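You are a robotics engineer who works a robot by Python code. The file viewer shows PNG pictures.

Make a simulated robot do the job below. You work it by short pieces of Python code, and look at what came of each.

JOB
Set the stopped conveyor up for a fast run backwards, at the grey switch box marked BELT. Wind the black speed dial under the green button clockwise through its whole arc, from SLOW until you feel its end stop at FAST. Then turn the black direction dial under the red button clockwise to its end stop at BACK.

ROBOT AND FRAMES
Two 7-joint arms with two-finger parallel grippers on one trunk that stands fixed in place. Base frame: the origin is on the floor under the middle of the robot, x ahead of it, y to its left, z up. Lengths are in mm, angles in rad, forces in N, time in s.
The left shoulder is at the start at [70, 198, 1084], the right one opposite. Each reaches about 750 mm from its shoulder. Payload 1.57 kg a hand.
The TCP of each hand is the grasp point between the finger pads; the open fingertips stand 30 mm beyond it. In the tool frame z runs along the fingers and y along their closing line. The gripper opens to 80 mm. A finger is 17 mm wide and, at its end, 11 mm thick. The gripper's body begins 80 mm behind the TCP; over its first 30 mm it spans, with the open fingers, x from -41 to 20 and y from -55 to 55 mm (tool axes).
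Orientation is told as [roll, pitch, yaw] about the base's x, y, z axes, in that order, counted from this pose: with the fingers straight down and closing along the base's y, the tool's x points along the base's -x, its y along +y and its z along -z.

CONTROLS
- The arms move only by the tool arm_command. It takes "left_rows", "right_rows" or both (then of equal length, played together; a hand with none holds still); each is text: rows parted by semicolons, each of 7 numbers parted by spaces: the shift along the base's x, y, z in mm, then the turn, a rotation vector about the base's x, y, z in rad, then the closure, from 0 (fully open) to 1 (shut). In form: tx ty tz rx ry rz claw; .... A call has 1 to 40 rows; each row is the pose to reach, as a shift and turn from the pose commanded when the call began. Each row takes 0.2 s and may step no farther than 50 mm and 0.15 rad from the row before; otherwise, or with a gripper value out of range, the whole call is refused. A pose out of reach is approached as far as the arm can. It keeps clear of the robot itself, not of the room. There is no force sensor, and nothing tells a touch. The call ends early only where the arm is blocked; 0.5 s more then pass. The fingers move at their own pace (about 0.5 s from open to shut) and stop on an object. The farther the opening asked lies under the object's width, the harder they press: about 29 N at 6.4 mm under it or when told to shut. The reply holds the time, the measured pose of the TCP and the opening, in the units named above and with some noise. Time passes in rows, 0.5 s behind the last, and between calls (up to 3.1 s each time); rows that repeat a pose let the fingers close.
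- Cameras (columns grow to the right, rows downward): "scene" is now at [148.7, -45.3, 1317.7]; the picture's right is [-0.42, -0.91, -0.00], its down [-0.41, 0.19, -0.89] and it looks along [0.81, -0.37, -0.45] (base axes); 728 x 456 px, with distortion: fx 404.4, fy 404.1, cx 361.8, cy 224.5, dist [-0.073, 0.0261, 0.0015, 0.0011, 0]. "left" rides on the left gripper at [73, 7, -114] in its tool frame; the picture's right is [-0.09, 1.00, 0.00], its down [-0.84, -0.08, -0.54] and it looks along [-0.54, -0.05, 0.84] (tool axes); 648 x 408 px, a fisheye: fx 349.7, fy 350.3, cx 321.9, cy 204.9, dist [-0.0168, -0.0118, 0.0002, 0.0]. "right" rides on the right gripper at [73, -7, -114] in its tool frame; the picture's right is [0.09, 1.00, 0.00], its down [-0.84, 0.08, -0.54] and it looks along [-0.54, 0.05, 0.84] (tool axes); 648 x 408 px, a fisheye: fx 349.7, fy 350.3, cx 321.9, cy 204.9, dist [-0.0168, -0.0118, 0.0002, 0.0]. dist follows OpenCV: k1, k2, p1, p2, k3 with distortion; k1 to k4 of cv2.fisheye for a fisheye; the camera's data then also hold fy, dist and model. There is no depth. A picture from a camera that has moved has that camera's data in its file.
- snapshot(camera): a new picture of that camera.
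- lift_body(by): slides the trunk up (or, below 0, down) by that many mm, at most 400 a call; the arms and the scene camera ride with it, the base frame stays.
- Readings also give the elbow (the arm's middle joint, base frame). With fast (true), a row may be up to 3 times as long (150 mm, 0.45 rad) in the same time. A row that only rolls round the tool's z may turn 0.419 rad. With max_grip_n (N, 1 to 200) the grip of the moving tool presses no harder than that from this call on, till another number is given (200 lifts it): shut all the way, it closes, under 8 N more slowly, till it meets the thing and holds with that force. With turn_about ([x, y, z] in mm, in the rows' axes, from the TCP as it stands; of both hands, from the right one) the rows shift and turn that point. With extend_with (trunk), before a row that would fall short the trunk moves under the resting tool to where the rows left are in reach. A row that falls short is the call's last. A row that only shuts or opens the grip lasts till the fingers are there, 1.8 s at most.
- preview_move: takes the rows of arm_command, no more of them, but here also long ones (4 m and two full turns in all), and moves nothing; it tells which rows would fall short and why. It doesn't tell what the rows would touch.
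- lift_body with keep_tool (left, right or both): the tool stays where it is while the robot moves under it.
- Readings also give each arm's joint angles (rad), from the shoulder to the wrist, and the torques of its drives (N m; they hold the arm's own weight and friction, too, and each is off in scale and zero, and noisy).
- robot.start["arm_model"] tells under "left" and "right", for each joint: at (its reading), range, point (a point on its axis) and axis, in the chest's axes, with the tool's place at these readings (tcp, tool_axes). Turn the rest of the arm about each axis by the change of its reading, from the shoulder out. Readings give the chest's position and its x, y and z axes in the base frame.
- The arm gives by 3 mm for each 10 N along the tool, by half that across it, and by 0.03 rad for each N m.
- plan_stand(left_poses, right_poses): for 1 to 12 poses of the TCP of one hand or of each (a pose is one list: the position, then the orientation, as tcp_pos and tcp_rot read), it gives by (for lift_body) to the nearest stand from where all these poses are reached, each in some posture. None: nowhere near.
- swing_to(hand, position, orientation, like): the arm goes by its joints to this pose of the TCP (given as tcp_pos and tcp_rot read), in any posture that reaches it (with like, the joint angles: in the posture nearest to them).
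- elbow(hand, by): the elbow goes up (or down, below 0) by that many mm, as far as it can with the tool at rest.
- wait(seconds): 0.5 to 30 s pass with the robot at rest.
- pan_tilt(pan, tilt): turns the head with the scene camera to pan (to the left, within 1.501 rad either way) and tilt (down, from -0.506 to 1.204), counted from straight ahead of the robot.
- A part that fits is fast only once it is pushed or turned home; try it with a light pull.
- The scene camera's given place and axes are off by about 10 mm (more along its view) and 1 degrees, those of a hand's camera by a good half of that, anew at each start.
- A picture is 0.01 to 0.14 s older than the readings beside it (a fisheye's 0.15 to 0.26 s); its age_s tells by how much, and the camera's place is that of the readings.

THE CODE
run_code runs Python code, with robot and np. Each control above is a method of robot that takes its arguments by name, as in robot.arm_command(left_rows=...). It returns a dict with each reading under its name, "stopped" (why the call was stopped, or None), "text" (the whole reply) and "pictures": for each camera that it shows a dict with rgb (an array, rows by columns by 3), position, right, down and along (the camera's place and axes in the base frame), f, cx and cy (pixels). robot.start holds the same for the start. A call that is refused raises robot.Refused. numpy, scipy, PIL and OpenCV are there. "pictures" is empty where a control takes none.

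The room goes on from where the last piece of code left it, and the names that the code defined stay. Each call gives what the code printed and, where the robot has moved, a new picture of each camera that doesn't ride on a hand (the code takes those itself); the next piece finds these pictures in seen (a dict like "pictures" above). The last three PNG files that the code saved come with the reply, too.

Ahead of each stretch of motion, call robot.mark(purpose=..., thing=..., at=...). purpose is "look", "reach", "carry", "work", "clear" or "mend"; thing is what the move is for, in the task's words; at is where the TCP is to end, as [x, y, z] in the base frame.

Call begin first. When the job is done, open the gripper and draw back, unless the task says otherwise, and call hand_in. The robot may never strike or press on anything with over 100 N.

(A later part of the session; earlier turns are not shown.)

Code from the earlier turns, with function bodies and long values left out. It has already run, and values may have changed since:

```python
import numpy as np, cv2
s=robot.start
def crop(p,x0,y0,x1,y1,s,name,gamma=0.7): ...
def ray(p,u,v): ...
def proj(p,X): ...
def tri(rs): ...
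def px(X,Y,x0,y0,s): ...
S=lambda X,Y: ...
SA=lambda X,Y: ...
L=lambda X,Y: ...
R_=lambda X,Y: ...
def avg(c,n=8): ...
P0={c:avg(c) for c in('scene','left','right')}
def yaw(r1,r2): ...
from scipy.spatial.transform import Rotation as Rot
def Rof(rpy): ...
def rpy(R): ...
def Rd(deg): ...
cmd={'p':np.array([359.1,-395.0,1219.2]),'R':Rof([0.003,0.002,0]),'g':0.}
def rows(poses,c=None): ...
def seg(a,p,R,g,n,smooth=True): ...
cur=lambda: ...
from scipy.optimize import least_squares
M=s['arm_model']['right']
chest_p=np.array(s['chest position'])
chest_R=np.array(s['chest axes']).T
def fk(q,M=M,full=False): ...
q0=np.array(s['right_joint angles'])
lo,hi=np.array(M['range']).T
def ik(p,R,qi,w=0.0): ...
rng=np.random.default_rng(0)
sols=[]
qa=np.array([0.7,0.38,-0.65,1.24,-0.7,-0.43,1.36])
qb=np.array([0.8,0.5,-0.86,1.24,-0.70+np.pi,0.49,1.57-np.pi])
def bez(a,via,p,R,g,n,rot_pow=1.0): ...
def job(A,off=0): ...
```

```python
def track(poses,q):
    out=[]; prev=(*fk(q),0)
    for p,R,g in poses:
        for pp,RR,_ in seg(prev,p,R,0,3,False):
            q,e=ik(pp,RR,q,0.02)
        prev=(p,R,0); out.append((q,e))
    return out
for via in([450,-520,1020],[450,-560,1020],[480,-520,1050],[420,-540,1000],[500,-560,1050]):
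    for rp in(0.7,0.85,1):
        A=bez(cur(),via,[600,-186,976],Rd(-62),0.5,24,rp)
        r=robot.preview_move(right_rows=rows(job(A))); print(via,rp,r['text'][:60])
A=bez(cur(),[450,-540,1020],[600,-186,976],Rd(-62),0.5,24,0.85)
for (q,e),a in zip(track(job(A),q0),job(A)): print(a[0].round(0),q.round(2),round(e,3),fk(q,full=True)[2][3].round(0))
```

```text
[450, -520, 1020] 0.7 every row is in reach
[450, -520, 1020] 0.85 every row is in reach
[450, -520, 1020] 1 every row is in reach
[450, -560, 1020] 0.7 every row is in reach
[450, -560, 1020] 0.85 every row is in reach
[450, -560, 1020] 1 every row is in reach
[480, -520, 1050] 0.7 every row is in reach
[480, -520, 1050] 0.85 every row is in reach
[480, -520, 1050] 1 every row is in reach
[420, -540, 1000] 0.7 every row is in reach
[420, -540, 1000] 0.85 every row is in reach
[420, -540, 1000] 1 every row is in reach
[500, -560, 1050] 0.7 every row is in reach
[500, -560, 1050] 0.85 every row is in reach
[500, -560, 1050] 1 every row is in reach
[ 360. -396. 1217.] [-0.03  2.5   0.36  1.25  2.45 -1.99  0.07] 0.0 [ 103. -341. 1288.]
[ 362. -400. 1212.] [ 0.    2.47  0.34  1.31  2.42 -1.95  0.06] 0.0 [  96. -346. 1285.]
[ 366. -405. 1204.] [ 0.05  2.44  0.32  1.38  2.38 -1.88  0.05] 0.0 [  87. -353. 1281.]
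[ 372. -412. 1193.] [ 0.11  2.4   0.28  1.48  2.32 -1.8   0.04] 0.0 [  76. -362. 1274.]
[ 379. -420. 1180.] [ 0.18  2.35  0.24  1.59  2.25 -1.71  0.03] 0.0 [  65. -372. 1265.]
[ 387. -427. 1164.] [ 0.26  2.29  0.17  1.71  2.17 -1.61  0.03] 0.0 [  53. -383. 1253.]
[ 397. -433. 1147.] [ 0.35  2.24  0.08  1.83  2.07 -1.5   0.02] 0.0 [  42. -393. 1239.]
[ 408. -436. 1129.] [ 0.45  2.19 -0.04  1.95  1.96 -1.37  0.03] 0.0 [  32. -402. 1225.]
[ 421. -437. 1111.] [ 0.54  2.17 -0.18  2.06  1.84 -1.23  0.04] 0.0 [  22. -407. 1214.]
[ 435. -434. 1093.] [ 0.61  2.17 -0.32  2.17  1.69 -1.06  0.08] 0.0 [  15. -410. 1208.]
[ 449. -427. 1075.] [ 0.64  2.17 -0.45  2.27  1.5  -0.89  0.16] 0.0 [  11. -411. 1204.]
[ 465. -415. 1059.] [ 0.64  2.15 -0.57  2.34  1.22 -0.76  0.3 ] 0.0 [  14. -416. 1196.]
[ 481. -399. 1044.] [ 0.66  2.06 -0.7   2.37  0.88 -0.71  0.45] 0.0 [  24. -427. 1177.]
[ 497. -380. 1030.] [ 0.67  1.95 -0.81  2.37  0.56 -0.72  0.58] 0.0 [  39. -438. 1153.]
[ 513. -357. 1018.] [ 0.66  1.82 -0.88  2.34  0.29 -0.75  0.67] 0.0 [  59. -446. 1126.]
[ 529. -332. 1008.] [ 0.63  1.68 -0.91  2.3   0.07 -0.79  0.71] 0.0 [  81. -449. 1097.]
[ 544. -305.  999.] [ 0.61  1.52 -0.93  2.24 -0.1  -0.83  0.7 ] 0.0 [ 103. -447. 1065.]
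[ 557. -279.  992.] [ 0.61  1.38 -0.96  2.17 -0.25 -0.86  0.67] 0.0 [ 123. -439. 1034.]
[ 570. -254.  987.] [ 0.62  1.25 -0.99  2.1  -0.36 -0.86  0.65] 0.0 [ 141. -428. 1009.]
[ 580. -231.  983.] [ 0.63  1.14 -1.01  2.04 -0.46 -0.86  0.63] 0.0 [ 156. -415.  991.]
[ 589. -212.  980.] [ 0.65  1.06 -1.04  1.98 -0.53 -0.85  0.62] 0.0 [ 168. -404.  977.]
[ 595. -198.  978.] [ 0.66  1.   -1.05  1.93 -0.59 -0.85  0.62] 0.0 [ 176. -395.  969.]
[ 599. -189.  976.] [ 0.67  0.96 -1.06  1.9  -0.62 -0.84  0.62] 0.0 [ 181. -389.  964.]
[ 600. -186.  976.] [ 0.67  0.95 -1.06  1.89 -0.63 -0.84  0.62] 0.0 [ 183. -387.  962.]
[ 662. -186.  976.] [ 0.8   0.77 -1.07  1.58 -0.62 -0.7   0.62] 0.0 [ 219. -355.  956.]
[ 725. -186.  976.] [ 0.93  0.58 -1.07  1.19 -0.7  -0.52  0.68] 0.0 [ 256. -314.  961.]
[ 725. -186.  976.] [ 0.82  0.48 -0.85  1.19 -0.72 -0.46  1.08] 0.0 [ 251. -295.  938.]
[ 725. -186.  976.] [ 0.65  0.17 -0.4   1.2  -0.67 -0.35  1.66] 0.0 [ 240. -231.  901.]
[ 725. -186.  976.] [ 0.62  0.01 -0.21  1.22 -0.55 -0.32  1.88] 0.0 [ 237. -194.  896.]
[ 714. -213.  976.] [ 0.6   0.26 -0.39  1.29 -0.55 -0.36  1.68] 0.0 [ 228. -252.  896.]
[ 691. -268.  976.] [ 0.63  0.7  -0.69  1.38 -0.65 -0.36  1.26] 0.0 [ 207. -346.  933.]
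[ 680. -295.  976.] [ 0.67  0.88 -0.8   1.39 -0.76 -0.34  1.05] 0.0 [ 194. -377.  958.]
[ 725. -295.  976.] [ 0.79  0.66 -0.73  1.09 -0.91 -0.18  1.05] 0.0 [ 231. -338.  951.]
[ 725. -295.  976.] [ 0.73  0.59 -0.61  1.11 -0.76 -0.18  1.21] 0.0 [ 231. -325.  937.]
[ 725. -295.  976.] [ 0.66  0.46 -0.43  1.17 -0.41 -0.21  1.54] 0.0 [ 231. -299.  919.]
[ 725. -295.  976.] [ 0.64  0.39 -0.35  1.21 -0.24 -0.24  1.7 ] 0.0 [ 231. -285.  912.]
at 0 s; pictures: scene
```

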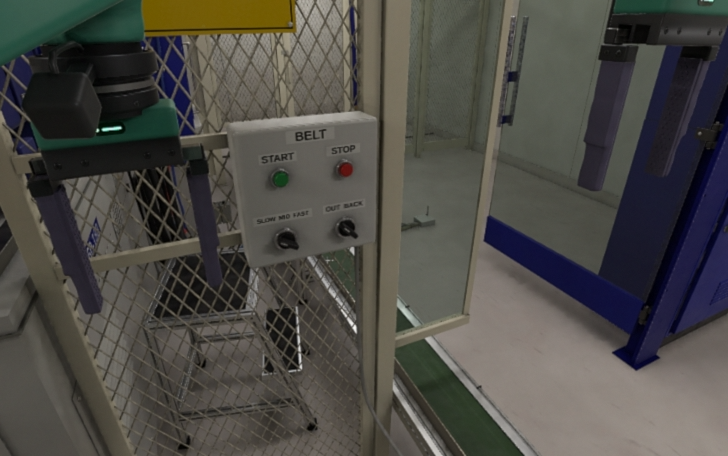

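```python
log=[]
def go(poses,**kw):
    r=robot.arm_command(right_rows=rows(poses),**kw)
    cmd['p'],cmd['R'],cmd['g']=poses[-1]
    log.append(r); show(r); return r
def roll(R): # clockwise dial angle of the tool, deg
    return np.degrees(np.arctan2(R[1,0],-R[2,0]))
def show(r):
    R=Rof(r['right_tcp_rot'])
    print('t',r['t'],'stop',r['stopped'],'p',r['right_tcp_pos'],'roll %.2f (cmd %.2f)'%(roll(R),roll(cmd['R'])),'z',R[:,2],'w',r['right_gripper_width'])
    print('   q',r['right_joint angles'],'tau',r['right_joint torques'])
A=bez(cur(),[450,-540,1020],[610,-186,976],Rd(-62),0.5,24,0.85)
print(robot.preview_move(right_rows=rows(job(A)))['text'])
robot.mark(purpose='reach',thing='black speed dial',at=[610,-186,976])
r=go(A); print(r['text'])
P1={c:avg(c) for c in('right','scene')}
print({a:b for a,b in P1['right'].items() if a!='rgb'})
crop(P1['right'],0,0,800,500,2,'right.png')
```

```text
every row is in reach
t 6.0 stop None p [610.3, -186.1, 976.9] roll -61.87 (cmd -62.00) z [1.    0.002 0.   ] w 40.5
   q [0.696, 0.932, -1.077, 1.857, -0.627, -0.826, 0.628] tau [9.12, 2.38, 7.27, 4.65, -0.59, -0.12, -0.07]
t: 6.0
left_tcp_pos: [468.3, -10.3, 1141.9]
left_tcp_rot: [0.003, 0.002, 0.0]
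left_gripper_width: 80.2
left_joint angles: [2.133, 0.04, -1.398, 1.014, 1.983, -2.009, 1.117]
left_joint torques: [9.91, 2.09, 3.04, -2.72, -0.82, -0.01, -0.02]
left_elbow: [282.7, 182.0, 1222.7]
right_tcp_pos: [610.3, -186.1, 976.9]
right_tcp_rot: [-1.571, -0.491, 1.573]
right_gripper_width: 40.5
right_joint angles: [0.696, 0.932, -1.077, 1.857, -0.627, -0.826, 0.628]
right_joint torques: [9.12, 2.38, 7.27, 4.65, -0.59, -0.12, -0.07]
right_elbow: [186.4, -382.9, 961.4]
right joints allow a turn about the tool's z of: [3.665, -4.363]
trunk travel left (down, up): [-657.0, 283.0]
chest position: [2.8, -1.1, 1085.0]
chest axes: [[1.0, 0.0, -0.0028], [0.0, 1.0, 0.0009], [0.0028, -0.0009, 1.0]]
head pan, tilt: [-0.429, 0.466]
{'position': array([ 495.3, -253.5,  948.4]), 'right': array([-0.003,  0.388, -0.922]), 'down': array([-0.543,  0.773,  0.327]), 'along': array([0.84 , 0.501, 0.209]), 'f': 349.7, 'cx': 321.9, 'cy': 204.9, 'fy': 350.3, 'dist': array([-0.017, -0.012,  0.   ,  0.   ]), 'model': 'fisheye', 'age_s': 0.219}
at 6 s; pictures: scene, right.png
```

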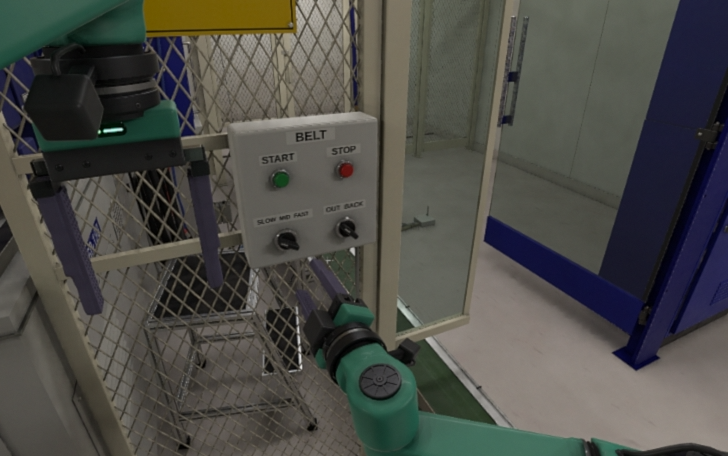

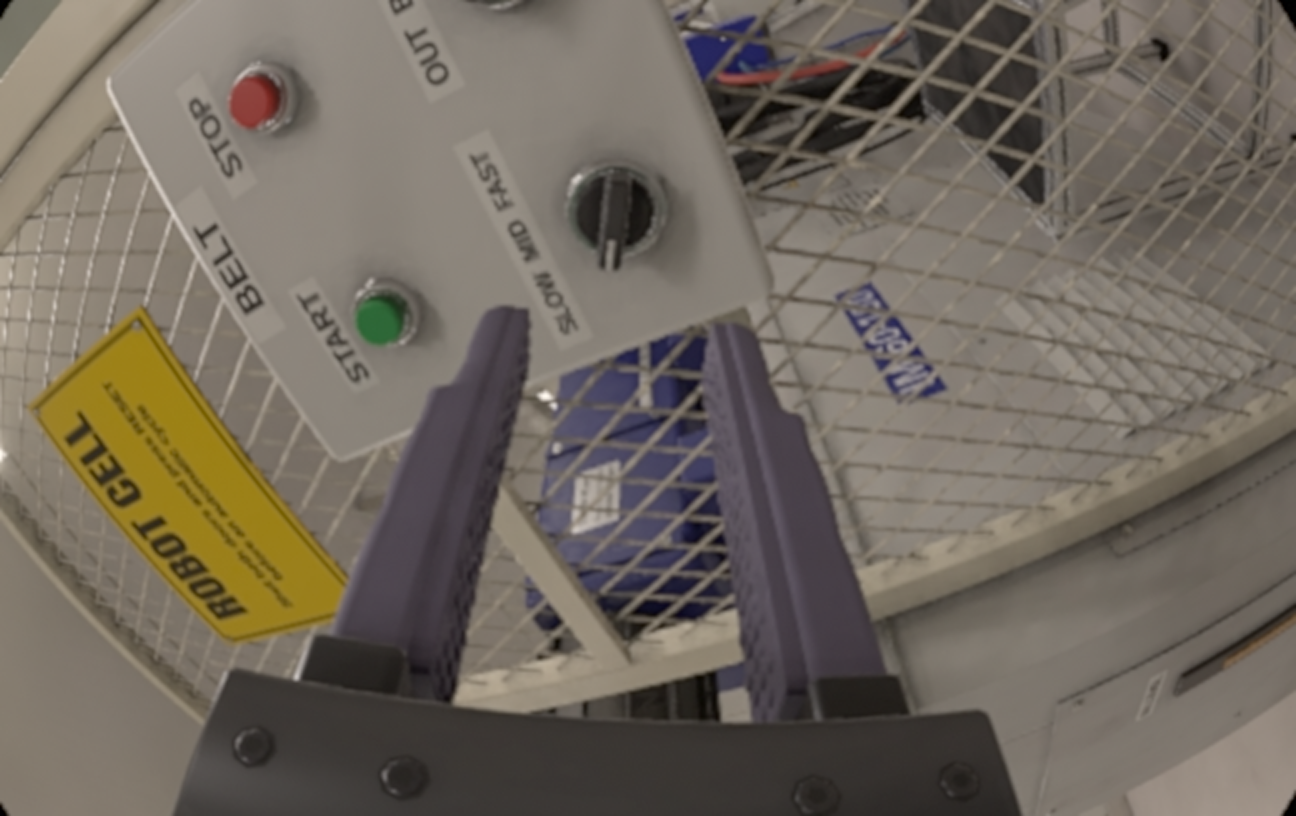

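```python
crop(P1['right'],270,70,350,150,12,'a.png')
crop(P1['right'],220,135,410,230,7,'b.png',0.6)
crop(P0['right'],180,135,440,230,6,'c.png',0.6)
```

```text
at 6 s; pictures: a.png, b.png, c.png
```

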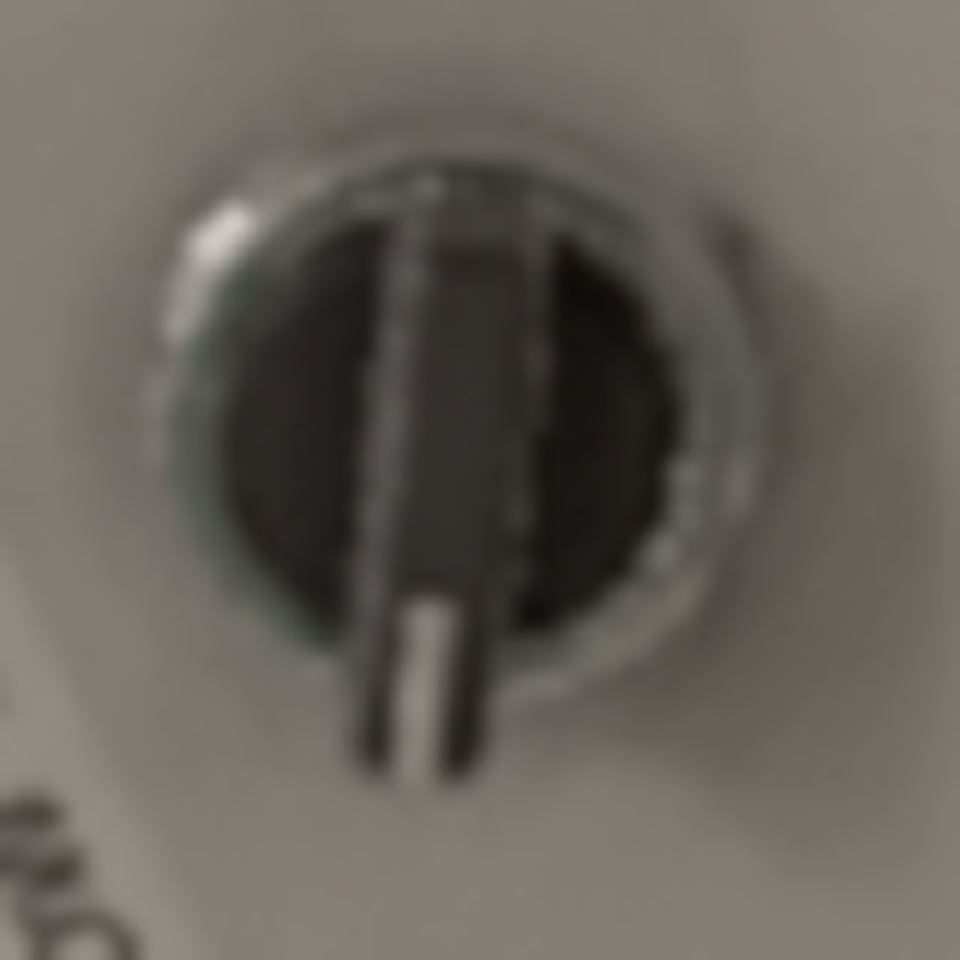

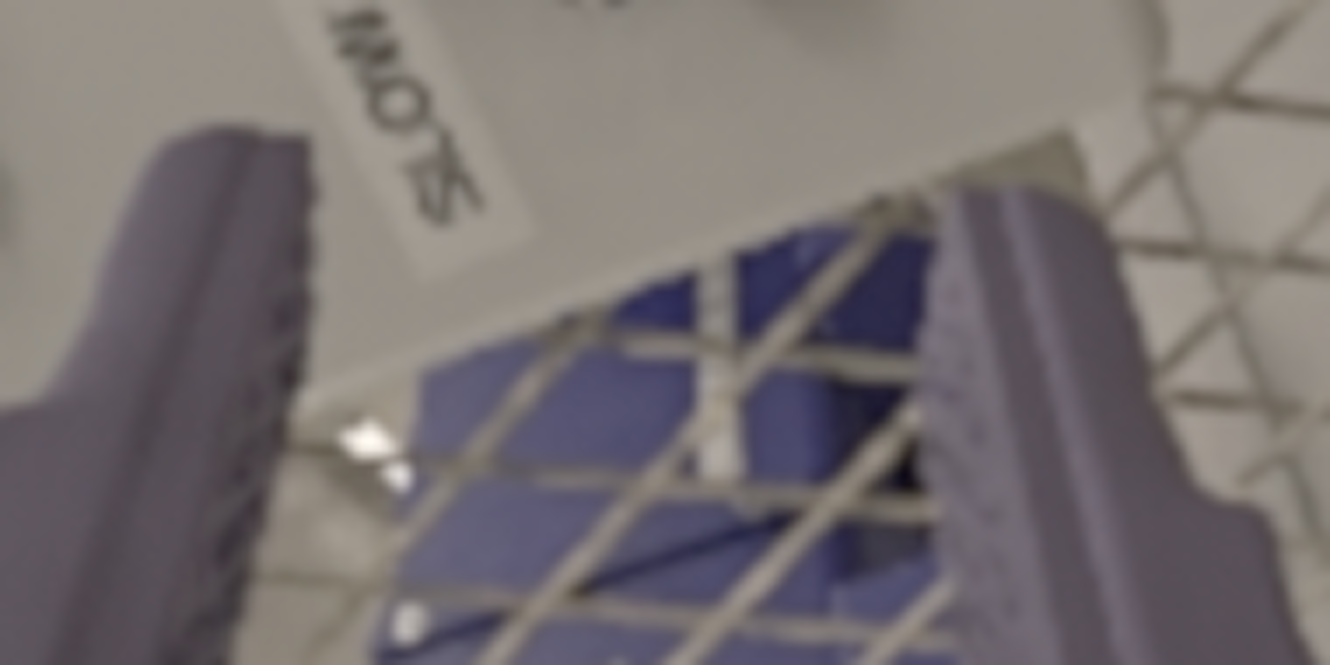

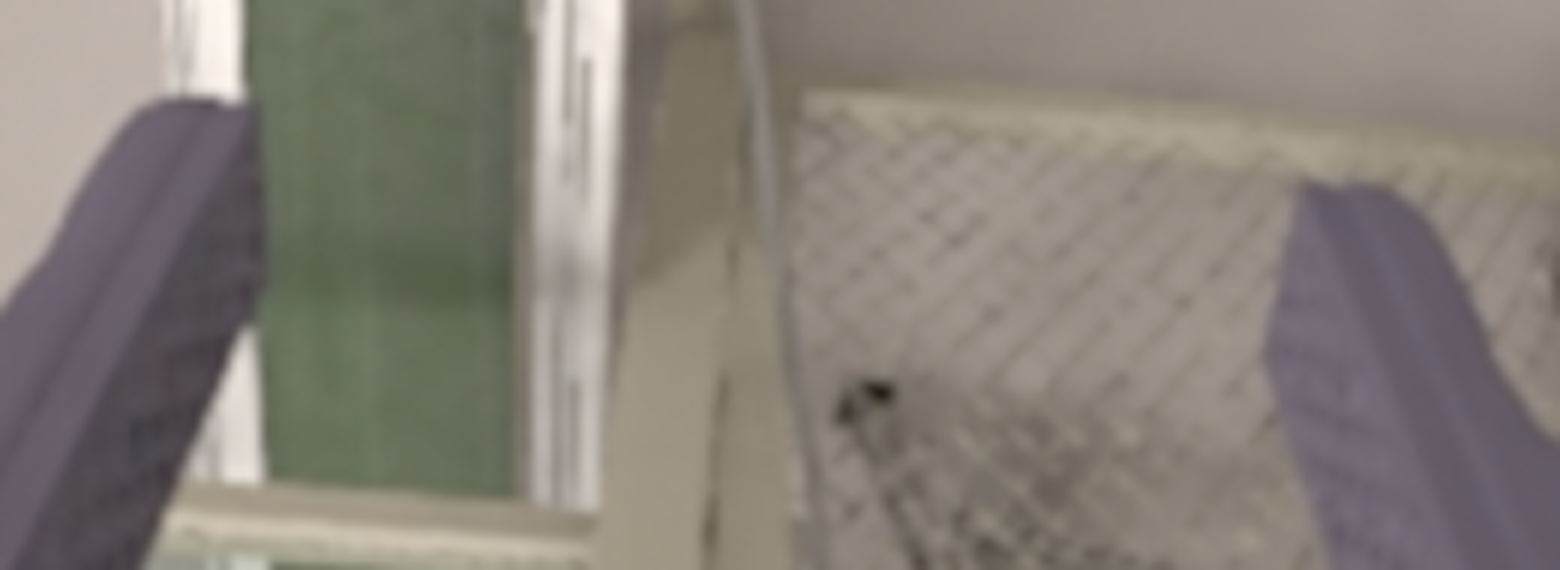

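```python
def adj(p,d):
    q={k:v for k,v in p.items()}
    Rc=np.array([p['right'],p['down'],p['along']]).T
    u,_,vt=np.linalg.svd(Rc); Rc=u@vt
    q['position']=np.array(p['position'])+Rc@d[:3]
    Rn=Rc@Rot.from_rotvec(d[3:]).as_matrix()
    q['right'],q['down'],q['along']=Rn.T
    return q
def toolpose(n=8):
    rs=[robot.snapshot(camera='right') for _ in range(n)]
    return rs
rs=toolpose(4); print(rs[0].keys()); print([ (r.get('right_tcp_pos'),r.get('right_tcp_rot'),r['pictures']['right']['position']) for r in rs])
# camera in the tool frame
Rt=Rof(r['right_tcp_rot']); p=P1['right']
print(Rt.T@(p['position']-np.array(r['right_tcp_pos'])),Rt.T@p['right'],Rt.T@p['down'],Rt.T@p['along'])
Rt=Rof(s['right_tcp_rot']); p=s['pictures']['right']
print(Rt.T@(p['position']-np.array(s['right_tcp_pos'])),Rt.T@p['right'],Rt.T@p['down'],Rt.T@p['along'])
crop(P1['right'],100,0,300,200,6,'a.png')
crop(P1['scene'],220,105,385,275,7,'b.png')
crop(P0['right'],305,295,455,375,8,'c.png')
```

```text
dict_keys(['stopped', 'text', 'taken', 'pictures'])
[(None, None, array([ 495.3, -253.5,  948.4])), (None, None, array([ 495.3, -253.5,  948.4])), (None, None, array([ 495.3, -253.5,  948.4])), (None, None, array([ 495.3, -253.5,  948.4]))]
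[  72.652   -6.55  -115.147] [ 0.093  0.996 -0.002] [-0.837  0.077 -0.541] [-0.539  0.052  0.841]
[  71.929   -6.057 -114.275] [0.092 0.996 0.002] [-0.836  0.078 -0.544] [-0.542  0.048  0.839]
at 6 s; pictures: a.png, b.png, c.png
```

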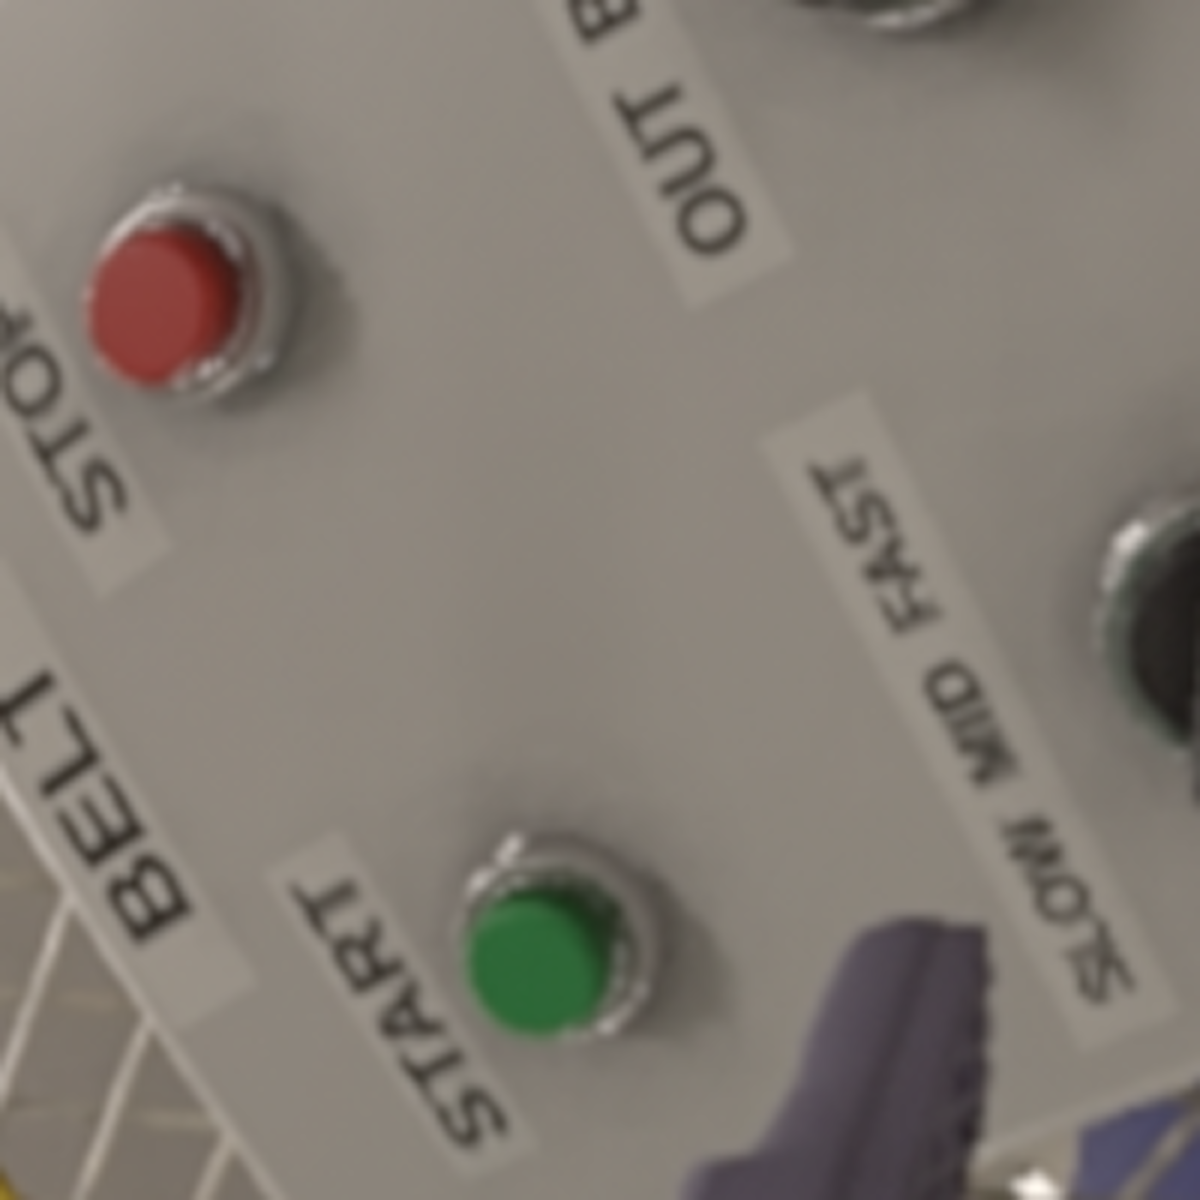

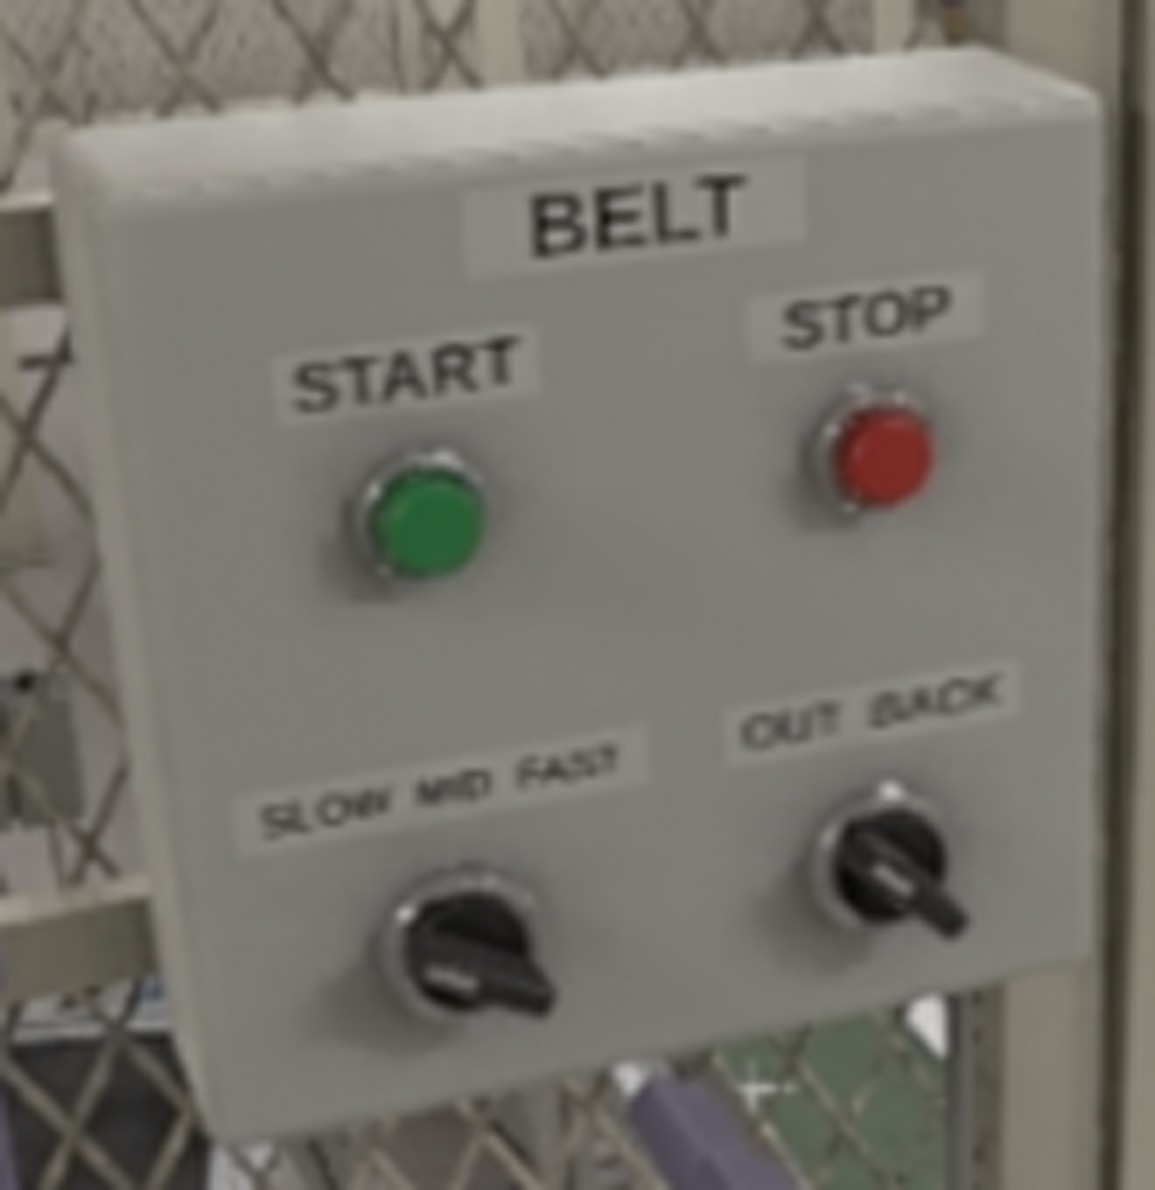

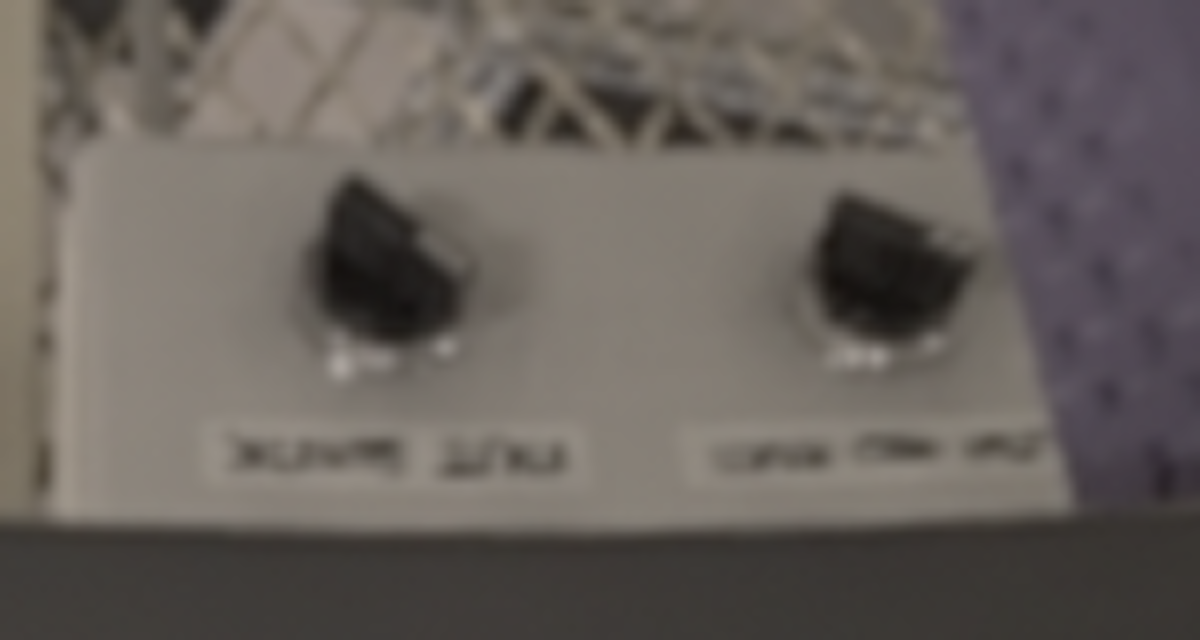

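```python
CP=np.array([72.6,-6.7,-114.3])
CR=np.array([[0.0925,0.9957,0.0],[-0.8365,0.0777,-0.5425],[-0.5402,0.0502,0.8401]]).T
u,_,vt=np.linalg.svd(CR);CR=u@vt
camT=dict(P1['right']); camT['position']=CP; camT['right'],camT['down'],camT['along']=CR.T
views={'r0':(P0['right'],'right'),'r1':(P1['right'],'right'),'l0':(P0['left'],'left'),'s0':(P0['scene'],'scene'),'s1':(P1['scene'],'scene')}
obs=[]
def add(v,cr,d,sig=0.5):
    for k,xy in d.items(): obs.append((v,k,np.array(px(*xy,*cr)),sig))
add('r1',(100,0,6),{'spTL':(1085,1052),'spBL':(1178,1010),'spTR':(757,437),'spBR':(862,387),'dTL':(693,311),'dBL':(796,256),'stTR':(266,871),'stBR':(336,829),'stTL':(468,1180),'stBL':(539,1147),'soTL':(103,599),'soBL':(172,546),'beBL':(257,982),'beTL':(185,1032),'green':(536,966),'red':(150,309)})
add('r1',(270,70,12),{'sp_mark':(424,690),'sp_hub':(452,428)})
add('s1',(220,105,7),{'spTL':(234,800),'spBL':(243,857),'spTR':(645,724),'spBR':(648,780),'dTL':(724,711),'dBL':(727,768),'dTR':(1016,659),'dBR':(1016,712),'stTR':(536,326),'stBR':(541,392),'stTL':(272,357),'stBL':(281,428),'soTL':(748,298),'soBL':(750,363),'soBR':(983,332),'beBL':(467,278),'beTL':(462,190),'green':(430,526),'red':(886,458),'sp_mark':(451,978),'d_mark':(893,880),'sp_hub':(467,950),'d_hub':(888,866),'sp_tail':(542,1003),'d_tail':(955,925)})
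add('r0',(305,295,8),{'spBR':(681,428),'spTR':(690,490),'dBL':(585,426),'dTL':(590,488),'dBR':(203,424),'dTR':(205,485),'sp_mark':(948,238),'d_mark':(440,248),'sp_tail':(848,198),'d_tail':(355,180)})
add('r0',(305,295,8),{'sp_hub':(885,280),'d_hub':(388,280)},1)
add('l0',(170,290,10),{'spBL':(715,603),'sp_mark':(405,308),'sp_tail':(283,245)})
add('l0',(170,290,10),{'sp_hub':(397,372)},1)
fobs=[(80.2,-1,1,px(255,105,180,135,6)),(80.2,-1,-1,px(268,285,180,135,6)),(80.2,1,1,px(1303,180,180,135,6)),(80.2,1,-1,px(1265,350,180,135,6)),
(40.3,-1,1,px(308,135,220,135,7)),(40.3,-1,-1,px(312,310,220,135,7)),(40.3,1,1,px(943,187,220,135,7)),(40.3,1,-1,px(918,365,220,135,7))]
def solve(verbose=True):
    names=sorted({o[1] for o in obs}); init=[]
    for n in names:
        rs=[ray(views[o[0]][0],*o[2]) for o in obs if o[1]==n]
        o_,d_=rs[0]; init.append(o_+d_*(765-o_[0])/d_[0])
    vn=list(views); nv=len(vn)
    x0=np.r_[np.zeros(18),770,0,0,7.5,0,np.zeros(6*nv),np.ravel(init)]
    def unpack(x):
        D={'right':x[:6],'left':x[6:12],'scene':x[12:18]}
        dv=dict(zip(vn,x[23:23+6*nv].reshape(-1,6)))
        return D,dv,dict(zip(names,x[23+6*nv:].reshape(-1,3)))
    def f(x):
        D,dv,X=unpack(x); res=[]
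        cams={v:adj(p,D[c]+dv[v]) for v,(p,c) in views.items()}
        for v,k,uv,sig in obs: res+=list((proj(cams[v],X[k])[0]-uv)/sig)
        ct=adj(camT,D['right'])
        for w,sy,sx,uv in fobs: res+=list((proj(ct,[sx*x[21],sy*(w/2+x[22]),30])[0]-uv)/np.array([0.7,1.5]))
        for c,sp,sr in(('right',4,.01),('left',4,.01),('scene',8,.015)): res+=list(D[c][:3]/sp)+list(D[c][3:]/sr)
        for v in vn: res+=list(dv[v][:3]/0.3)+list(dv[v][3:]/0.001)
        for k in names:
            if '_' not in k and k not in('green','red'): res.append((X[k][0]-x[18]-x[19]*(X[k][1]+240)-x[20]*(X[k][2]-1000))/0.2)
        res+=[x[20]/0.003,(x[21]-8)/1,x[22]/0.5]
        for a,b in(('spTL','spTR'),('spBL','spBR'),('spTL','dTR'),('spBL','dBR'),('stBL','soBL'),('green','red'),('sp_hub','d_hub')): res.append((X[a][2]-X[b][2])/0.5)
        for a,b in(('green','sp_hub'),('red','d_hub')): res.append((X[a][1]-X[b][1])/0.5)
        for a,b in(('green','red'),('sp_hub','d_hub'),('sp_mark','d_mark')): res.append((X[a][0]-X[b][0]-x[19]*(X[a][1]-X[b][1]))/0.3)
        return np.array(res)
    r=least_squares(f,x0,loss='soft_l1',x_scale='jac',max_nfev=30)
    D,dv,X=unpack(r.x); sd=np.sqrt(np.diag(np.linalg.inv(r.jac.T@r.jac))); SD=unpack(sd)
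    if verbose:
        print('rms',np.sqrt(np.mean(r.fun**2)),'plane',r.x[18:21],sd[18:21],'finger',r.x[21:23])
        for c in D: print(c,D[c],SD[0][c])
        for k in names:
            if '_' in k or k in('green','red'): print(k,X[k].round(1),SD[2][k].round(1))
        for i,o in enumerate(obs):
            if np.abs(r.fun[2*i:2*i+2]).max()>2: print('  big',o[:2],r.fun[2*i:2*i+2])
        print('fing',r.fun[2*len(obs):2*len(obs)+2*len(fobs)].round(1))
    return D,dv,X,r.x[18:23]
D,dv,X,pl=solve()
```

```text
rms 1.6803961226026451 plane [765.791   0.001   0.001] [3.422 0.008 0.003] finger [7.192 1.202]
right [ 5.716 -1.495 -4.845 -0.005  0.004  0.001] [0.866 1.324 1.868 0.007 0.005 0.004]
left [ 2.406  4.031 -0.284 -0.011  0.012 -0.003] [4.323 5.48  3.829 0.012 0.01  0.01 ]
scene [ 1.395 -2.717 -0.     0.004  0.002  0.003] [5.796 6.014 5.119 0.008 0.008 0.005]
d_hub [ 761.1 -297.   983.4] [3.9 1.7 1.8]
d_mark [ 751.8 -292.6  982.2] [7.4 4.2 4.7]
d_tail [ 736.  -305.9  975.4] [4.5 1.9 2.8]
green [ 757.8 -183.4 1099.1] [3.7 2.  2.3]
red [ 757.6 -297.2 1099.4] [3.9 1.7 2.3]
sp_hub [ 761.3 -183.6  983.6] [3.7 2.  1.8]
sp_mark [ 751.8 -174.8  989.1] [7.3 2.7 2.1]
sp_tail [ 744.9 -196.9  973.8] [4.3 2.  2.2]
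  big ('r1', 'sp_mark') [  0.946 -11.8  ]
  big ('s1', 'green') [-0.836 -3.478]
  big ('s1', 'red') [-0.01  -3.982]
  big ('s1', 'sp_mark') [-3.415 -6.796]
  big ('r0', 'sp_mark') [-0.464 10.616]
  big ('r0', 'd_mark') [-6.899  1.335]
  big ('r0', 'sp_tail') [-0.12  2.48]
  big ('l0', 'sp_mark') [3.621 9.753]
  big ('l0', 'sp_tail') [-0.289 -2.047]
fing [ 1.  -0.9 -0.4 -3.2 -1.4 -0.  -0.4 -1.8  0.6 -0.4 -0.8  0.8  0.8 -0.5
  0.1  0.1]
at 6 s; pictures: none, as the robot has not moved
```

```python
_ls=least_squares
def least_squares(f,x0,**kw):
    if kw.get('loss')=='soft_l1':
        r=_ls(f,x0,method='lm',x_scale='jac')
        return r
    return _ls(f,x0,**kw)
D,dv,X,pl=solve()
```

```text
rms 0.4728778084247043 plane [765.489  -0.003   0.002] [2.158 0.006 0.003] finger [7.384 0.78 ]
right [ 4.17  -2.184 -2.663 -0.005  0.012  0.006] [0.602 0.903 1.14  0.005 0.003 0.003]
left [ 3.607  1.235 -2.113 -0.004  0.008 -0.003] [3.168 3.216 3.508 0.007 0.007 0.008]
scene [ 1.421  0.662 10.757  0.005  0.001 -0.003] [4.991 5.356 3.981 0.007 0.007 0.004]
d_hub [ 758.6 -294.9  980.7] [2.6 1.2 0.9]
d_mark [ 737.6 -287.9  987.6] [2.5 1.2 1.1]
d_tail [ 736.4 -304.5  971.4] [2.9 1.2 1.7]
green [ 753.5 -184.  1092.4] [2.1 1.4 1.4]
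red [ 753.7 -294.9 1092.8] [2.3 1.2 1.4]
sp_hub [ 758.2 -184.1  980.7] [2.4 1.4 0.8]
sp_mark [ 737.2 -175.1  986. ] [2.3 1.3 0.7]
sp_tail [ 739.2 -196.6  973.1] [2.8 1.4 1.2]
fing [ 0.4 -0.2 -0.8 -1.8 -0.9  0.2 -0.2 -0.9  1.1  0.2 -0.3  2.1  0.7 -0.2
 -0.3  1.1]
at 6 s; pictures: none, as the robot has not moved
```

```python
robot.mark(purpose='reach',thing='black speed dial',at=[690,-184.1,980.4])
r=go(seg(cur(),[690,-184.1,980.4],Rd(-60),0.65,6))
P2={c:avg(c) for c in('right','scene')}
print({a:b for a,b in P2['right'].items() if a!='rgb'})
crop(P2['right'],0,0,800,500,2,'right.png')
crop(P2['right'],250,85,370,205,9,'a.png',0.6)
crop(P2['right'],60,0,300,260,5,'b.png',0.8)
```

```text
t 7.6 stop None p [690.3, -184.9, 981.4] roll -59.92 (cmd -60.00) z [ 1.    -0.     0.001] w 27.7
   q [0.846, 0.693, -1.059, 1.459, -0.618, -0.641, 0.627] tau [11.57, 1.06, 6.71, 4.69, -0.45, -0.02, -0.06]
{'position': array([ 574.3, -249.9,  951.2]), 'right': array([ 0.001,  0.418, -0.909]), 'down': array([-0.543,  0.763,  0.35 ]), 'along': array([0.84 , 0.493, 0.227]), 'f': 349.7, 'cx': 321.9, 'cy': 204.9, 'fy': 350.3, 'dist': array([-0.017, -0.012,  0.   ,  0.   ]), 'model': 'fisheye', 'age_s': 0.224}
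at 8 s; pictures: scene, right.png, a.png, b.png
```

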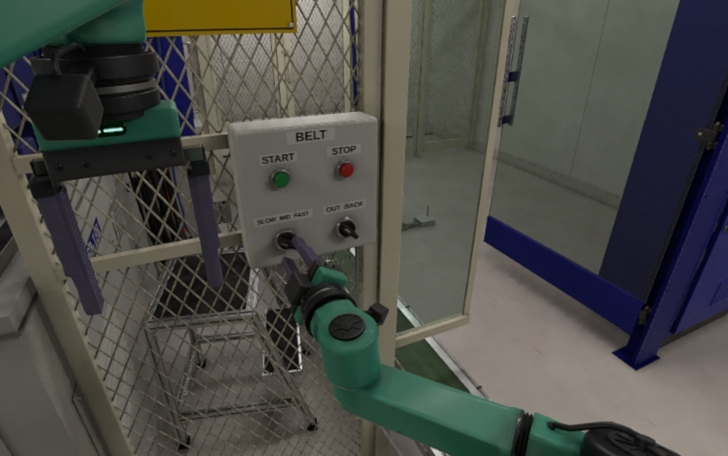

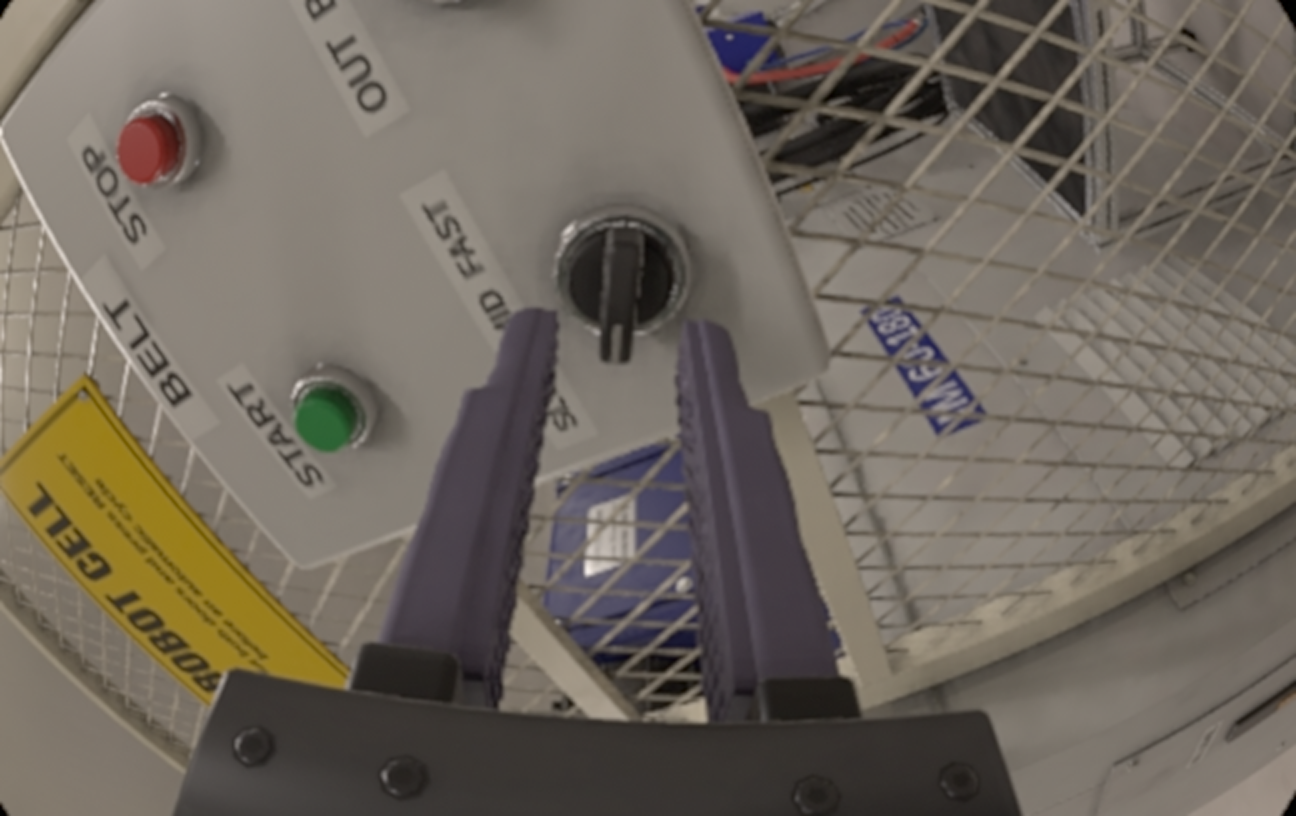

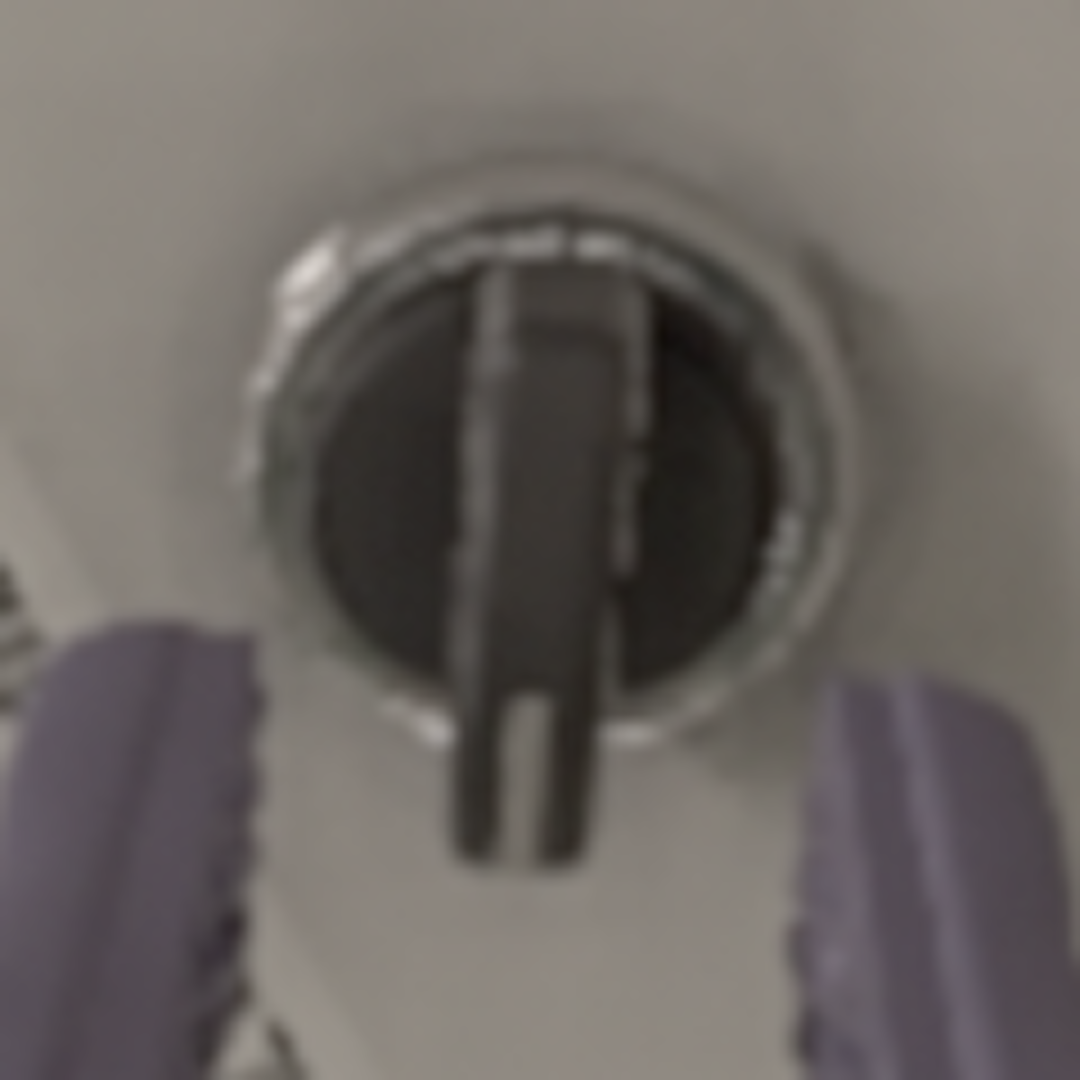

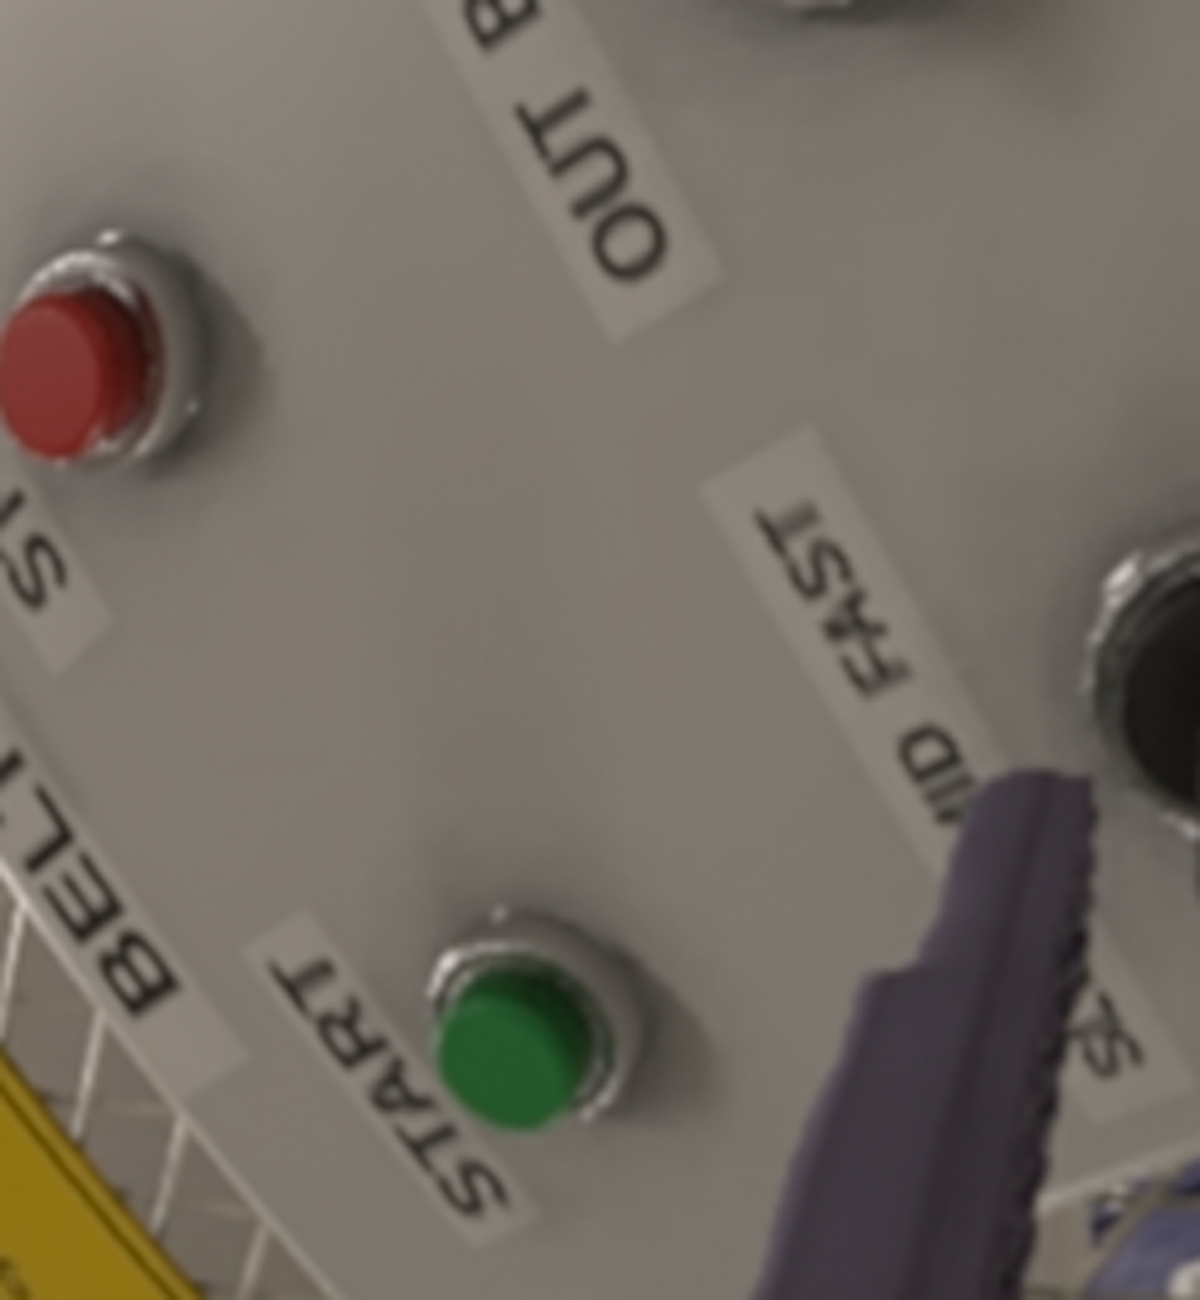

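```python
views['r2']=(P2['right'],'right')
add('r2',(60,0,5),{'spTL':(1098,1122),'spBL':(1194,1089),'spTR':(699,488),'spBR':(808,424),'dTL':(617,346),'dBL':(724,276),'stTR':(242,947),'stBR':(302,908),'stTL':(479,1249),'stBL':(541,1217),'soTL':(57,679),'soBL':(114,624),'beBL':(251,1058),'beTL':(190,1101),'green':(508,1063),'red':(50,381)})
add('r2',(250,85,9),{'sp_mark':(523,782),'sp_hub':(546,500)})
fobs+=[(28,-1,1,px(252,633,250,85,9)),(28,1,1,px(832,680,250,85,9))]
D,dv,X,pl=solve()
def truepose(p):
    Rc=np.array([p['right'],p['down'],p['along']]).T
    u,_,vt=np.linalg.svd(Rc); Rt=u@vt@CR.T
    return np.array(p['position'])-Rt@CP,Rt
for P in(P0,P1,P2):
    pp,Rt=truepose(P['right']); print(pp,Rt[:,2],roll(Rt),'tips',pp+30*Rt[:,2])
def onplane(cam,uv,x):
    o,d=ray(cam,*uv); return o+d*(x-o[0])/d[0]
cam=adj(P2['right'],D['right']+dv['r2'])
for n,uv,x in(('hubL',(312,500),X['sp_hub'][0]),('hubR',(780,500),X['sp_hub'][0]),('bar end L',(455,860),X['sp_mark'][0]),('bar end R',(588,865),X['sp_mark'][0]),('bar tail L',(500,320),X['sp_mark'][0]),('bar tail R',(620,330),X['sp_mark'][0])):
    Q=onplane(cam,px(*uv,250,85,9),x); print(n,Q,Rt.T@(Q-pp))
```

```text
rms 0.5078922349178329 plane [766.126  -0.004   0.002] [1.443 0.005 0.003] finger [7.399 0.784]
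right [ 4.26  -2.731 -2.599 -0.008  0.012  0.005] [0.481 0.69  0.995 0.003 0.003 0.002]
left [ 4.243  1.413 -2.977 -0.005  0.008 -0.004] [3.096 3.184 3.48  0.007 0.007 0.008]
scene [ 0.906 -0.517  8.984  0.004  0.001 -0.004] [4.77  5.162 3.22  0.007 0.007 0.004]
d_hub [ 758.6 -294.6  981.6] [1.8 0.9 0.7]
d_mark [ 738.3 -287.6  988.3] [1.7 1.  1. ]
d_tail [ 737.  -304.2  972.1] [2.4 1.  1.6]
green [ 753.6 -183.2 1093.3] [1.4 0.9 1. ]
red [ 753.8 -294.5 1093.8] [1.6 0.9 1. ]
sp_hub [ 758.2 -183.3  981.6] [1.6 0.9 0.5]
sp_mark [ 737.9 -174.7  986.7] [1.5 0.9 0.5]
sp_tail [ 740.1 -196.1  973.6] [2.1 1.  1.2]
fing [ 0.4 -0.3 -0.9 -1.8 -0.7  0.3 -0.1 -0.8  1.1  0.2 -0.3  2.1  0.8 -0.1
 -0.3  1.2  0.1  0.1 -0.4 -0.1]
[ 359.985 -394.656 1219.293] [-0.     0.001 -1.   ] 101.38854304581244 tips [ 359.98  -394.627 1189.293]
[ 609.548 -186.122  976.467] [ 1.     0.002 -0.002] -61.866428847411726 tips [ 639.548 -186.071  976.4  ]
[ 688.529 -183.605  981.808] [1.    0.001 0.001] -59.9996561184009 tips [ 718.529 -183.586  981.836]
hubL [ 758.195 -189.435  995.257] [ -1.604 -14.526  69.675]
hubR [ 758.195 -176.844  968.386] [ 0.927 15.04  69.657]
bar end L [ 737.92  -171.86   992.808] [-15.621  -3.629  49.409]
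bar end R [ 737.92  -168.175  985.741] [-15.278   4.334  49.405]
bar tail L [ 737.92  -201.432  975.515] [18.636 -3.439 49.374]
bar tail R [ 737.92  -198.104  969.795] [18.613  3.179 49.371]
at 8 s; pictures: none, as the robot has not moved
```

```python
G1=np.array([723.5,-184.0,980.4])
robot.mark(purpose='reach',thing='black speed dial',at=G1.tolist())
A=seg(cur(),G1,Rd(-60),0.75,5)
A+=[(G1,Rd(-60),1.0)]
r=go(A,max_grip_n=20)
P3={c:avg(c,4) for c in('right',)}
print(truepose(P3['right'])[0])
crop(P3['right'],230,100,390,240,7,'a.png',0.6)
```

```text
t 9.9 stop None p [721.8, -184.0, 980.2] roll -59.80 (cmd -60.00) z [1.    0.001 0.004] w 9.2
   q [0.927, 0.59, -1.073, 1.243, -0.667, -0.545, 0.686] tau [13.03, 0.48, 6.56, 3.85, -0.32, 0.07, 0.02]
[ 722.127 -183.567  980.375]
at 10 s; pictures: scene, a.png
```

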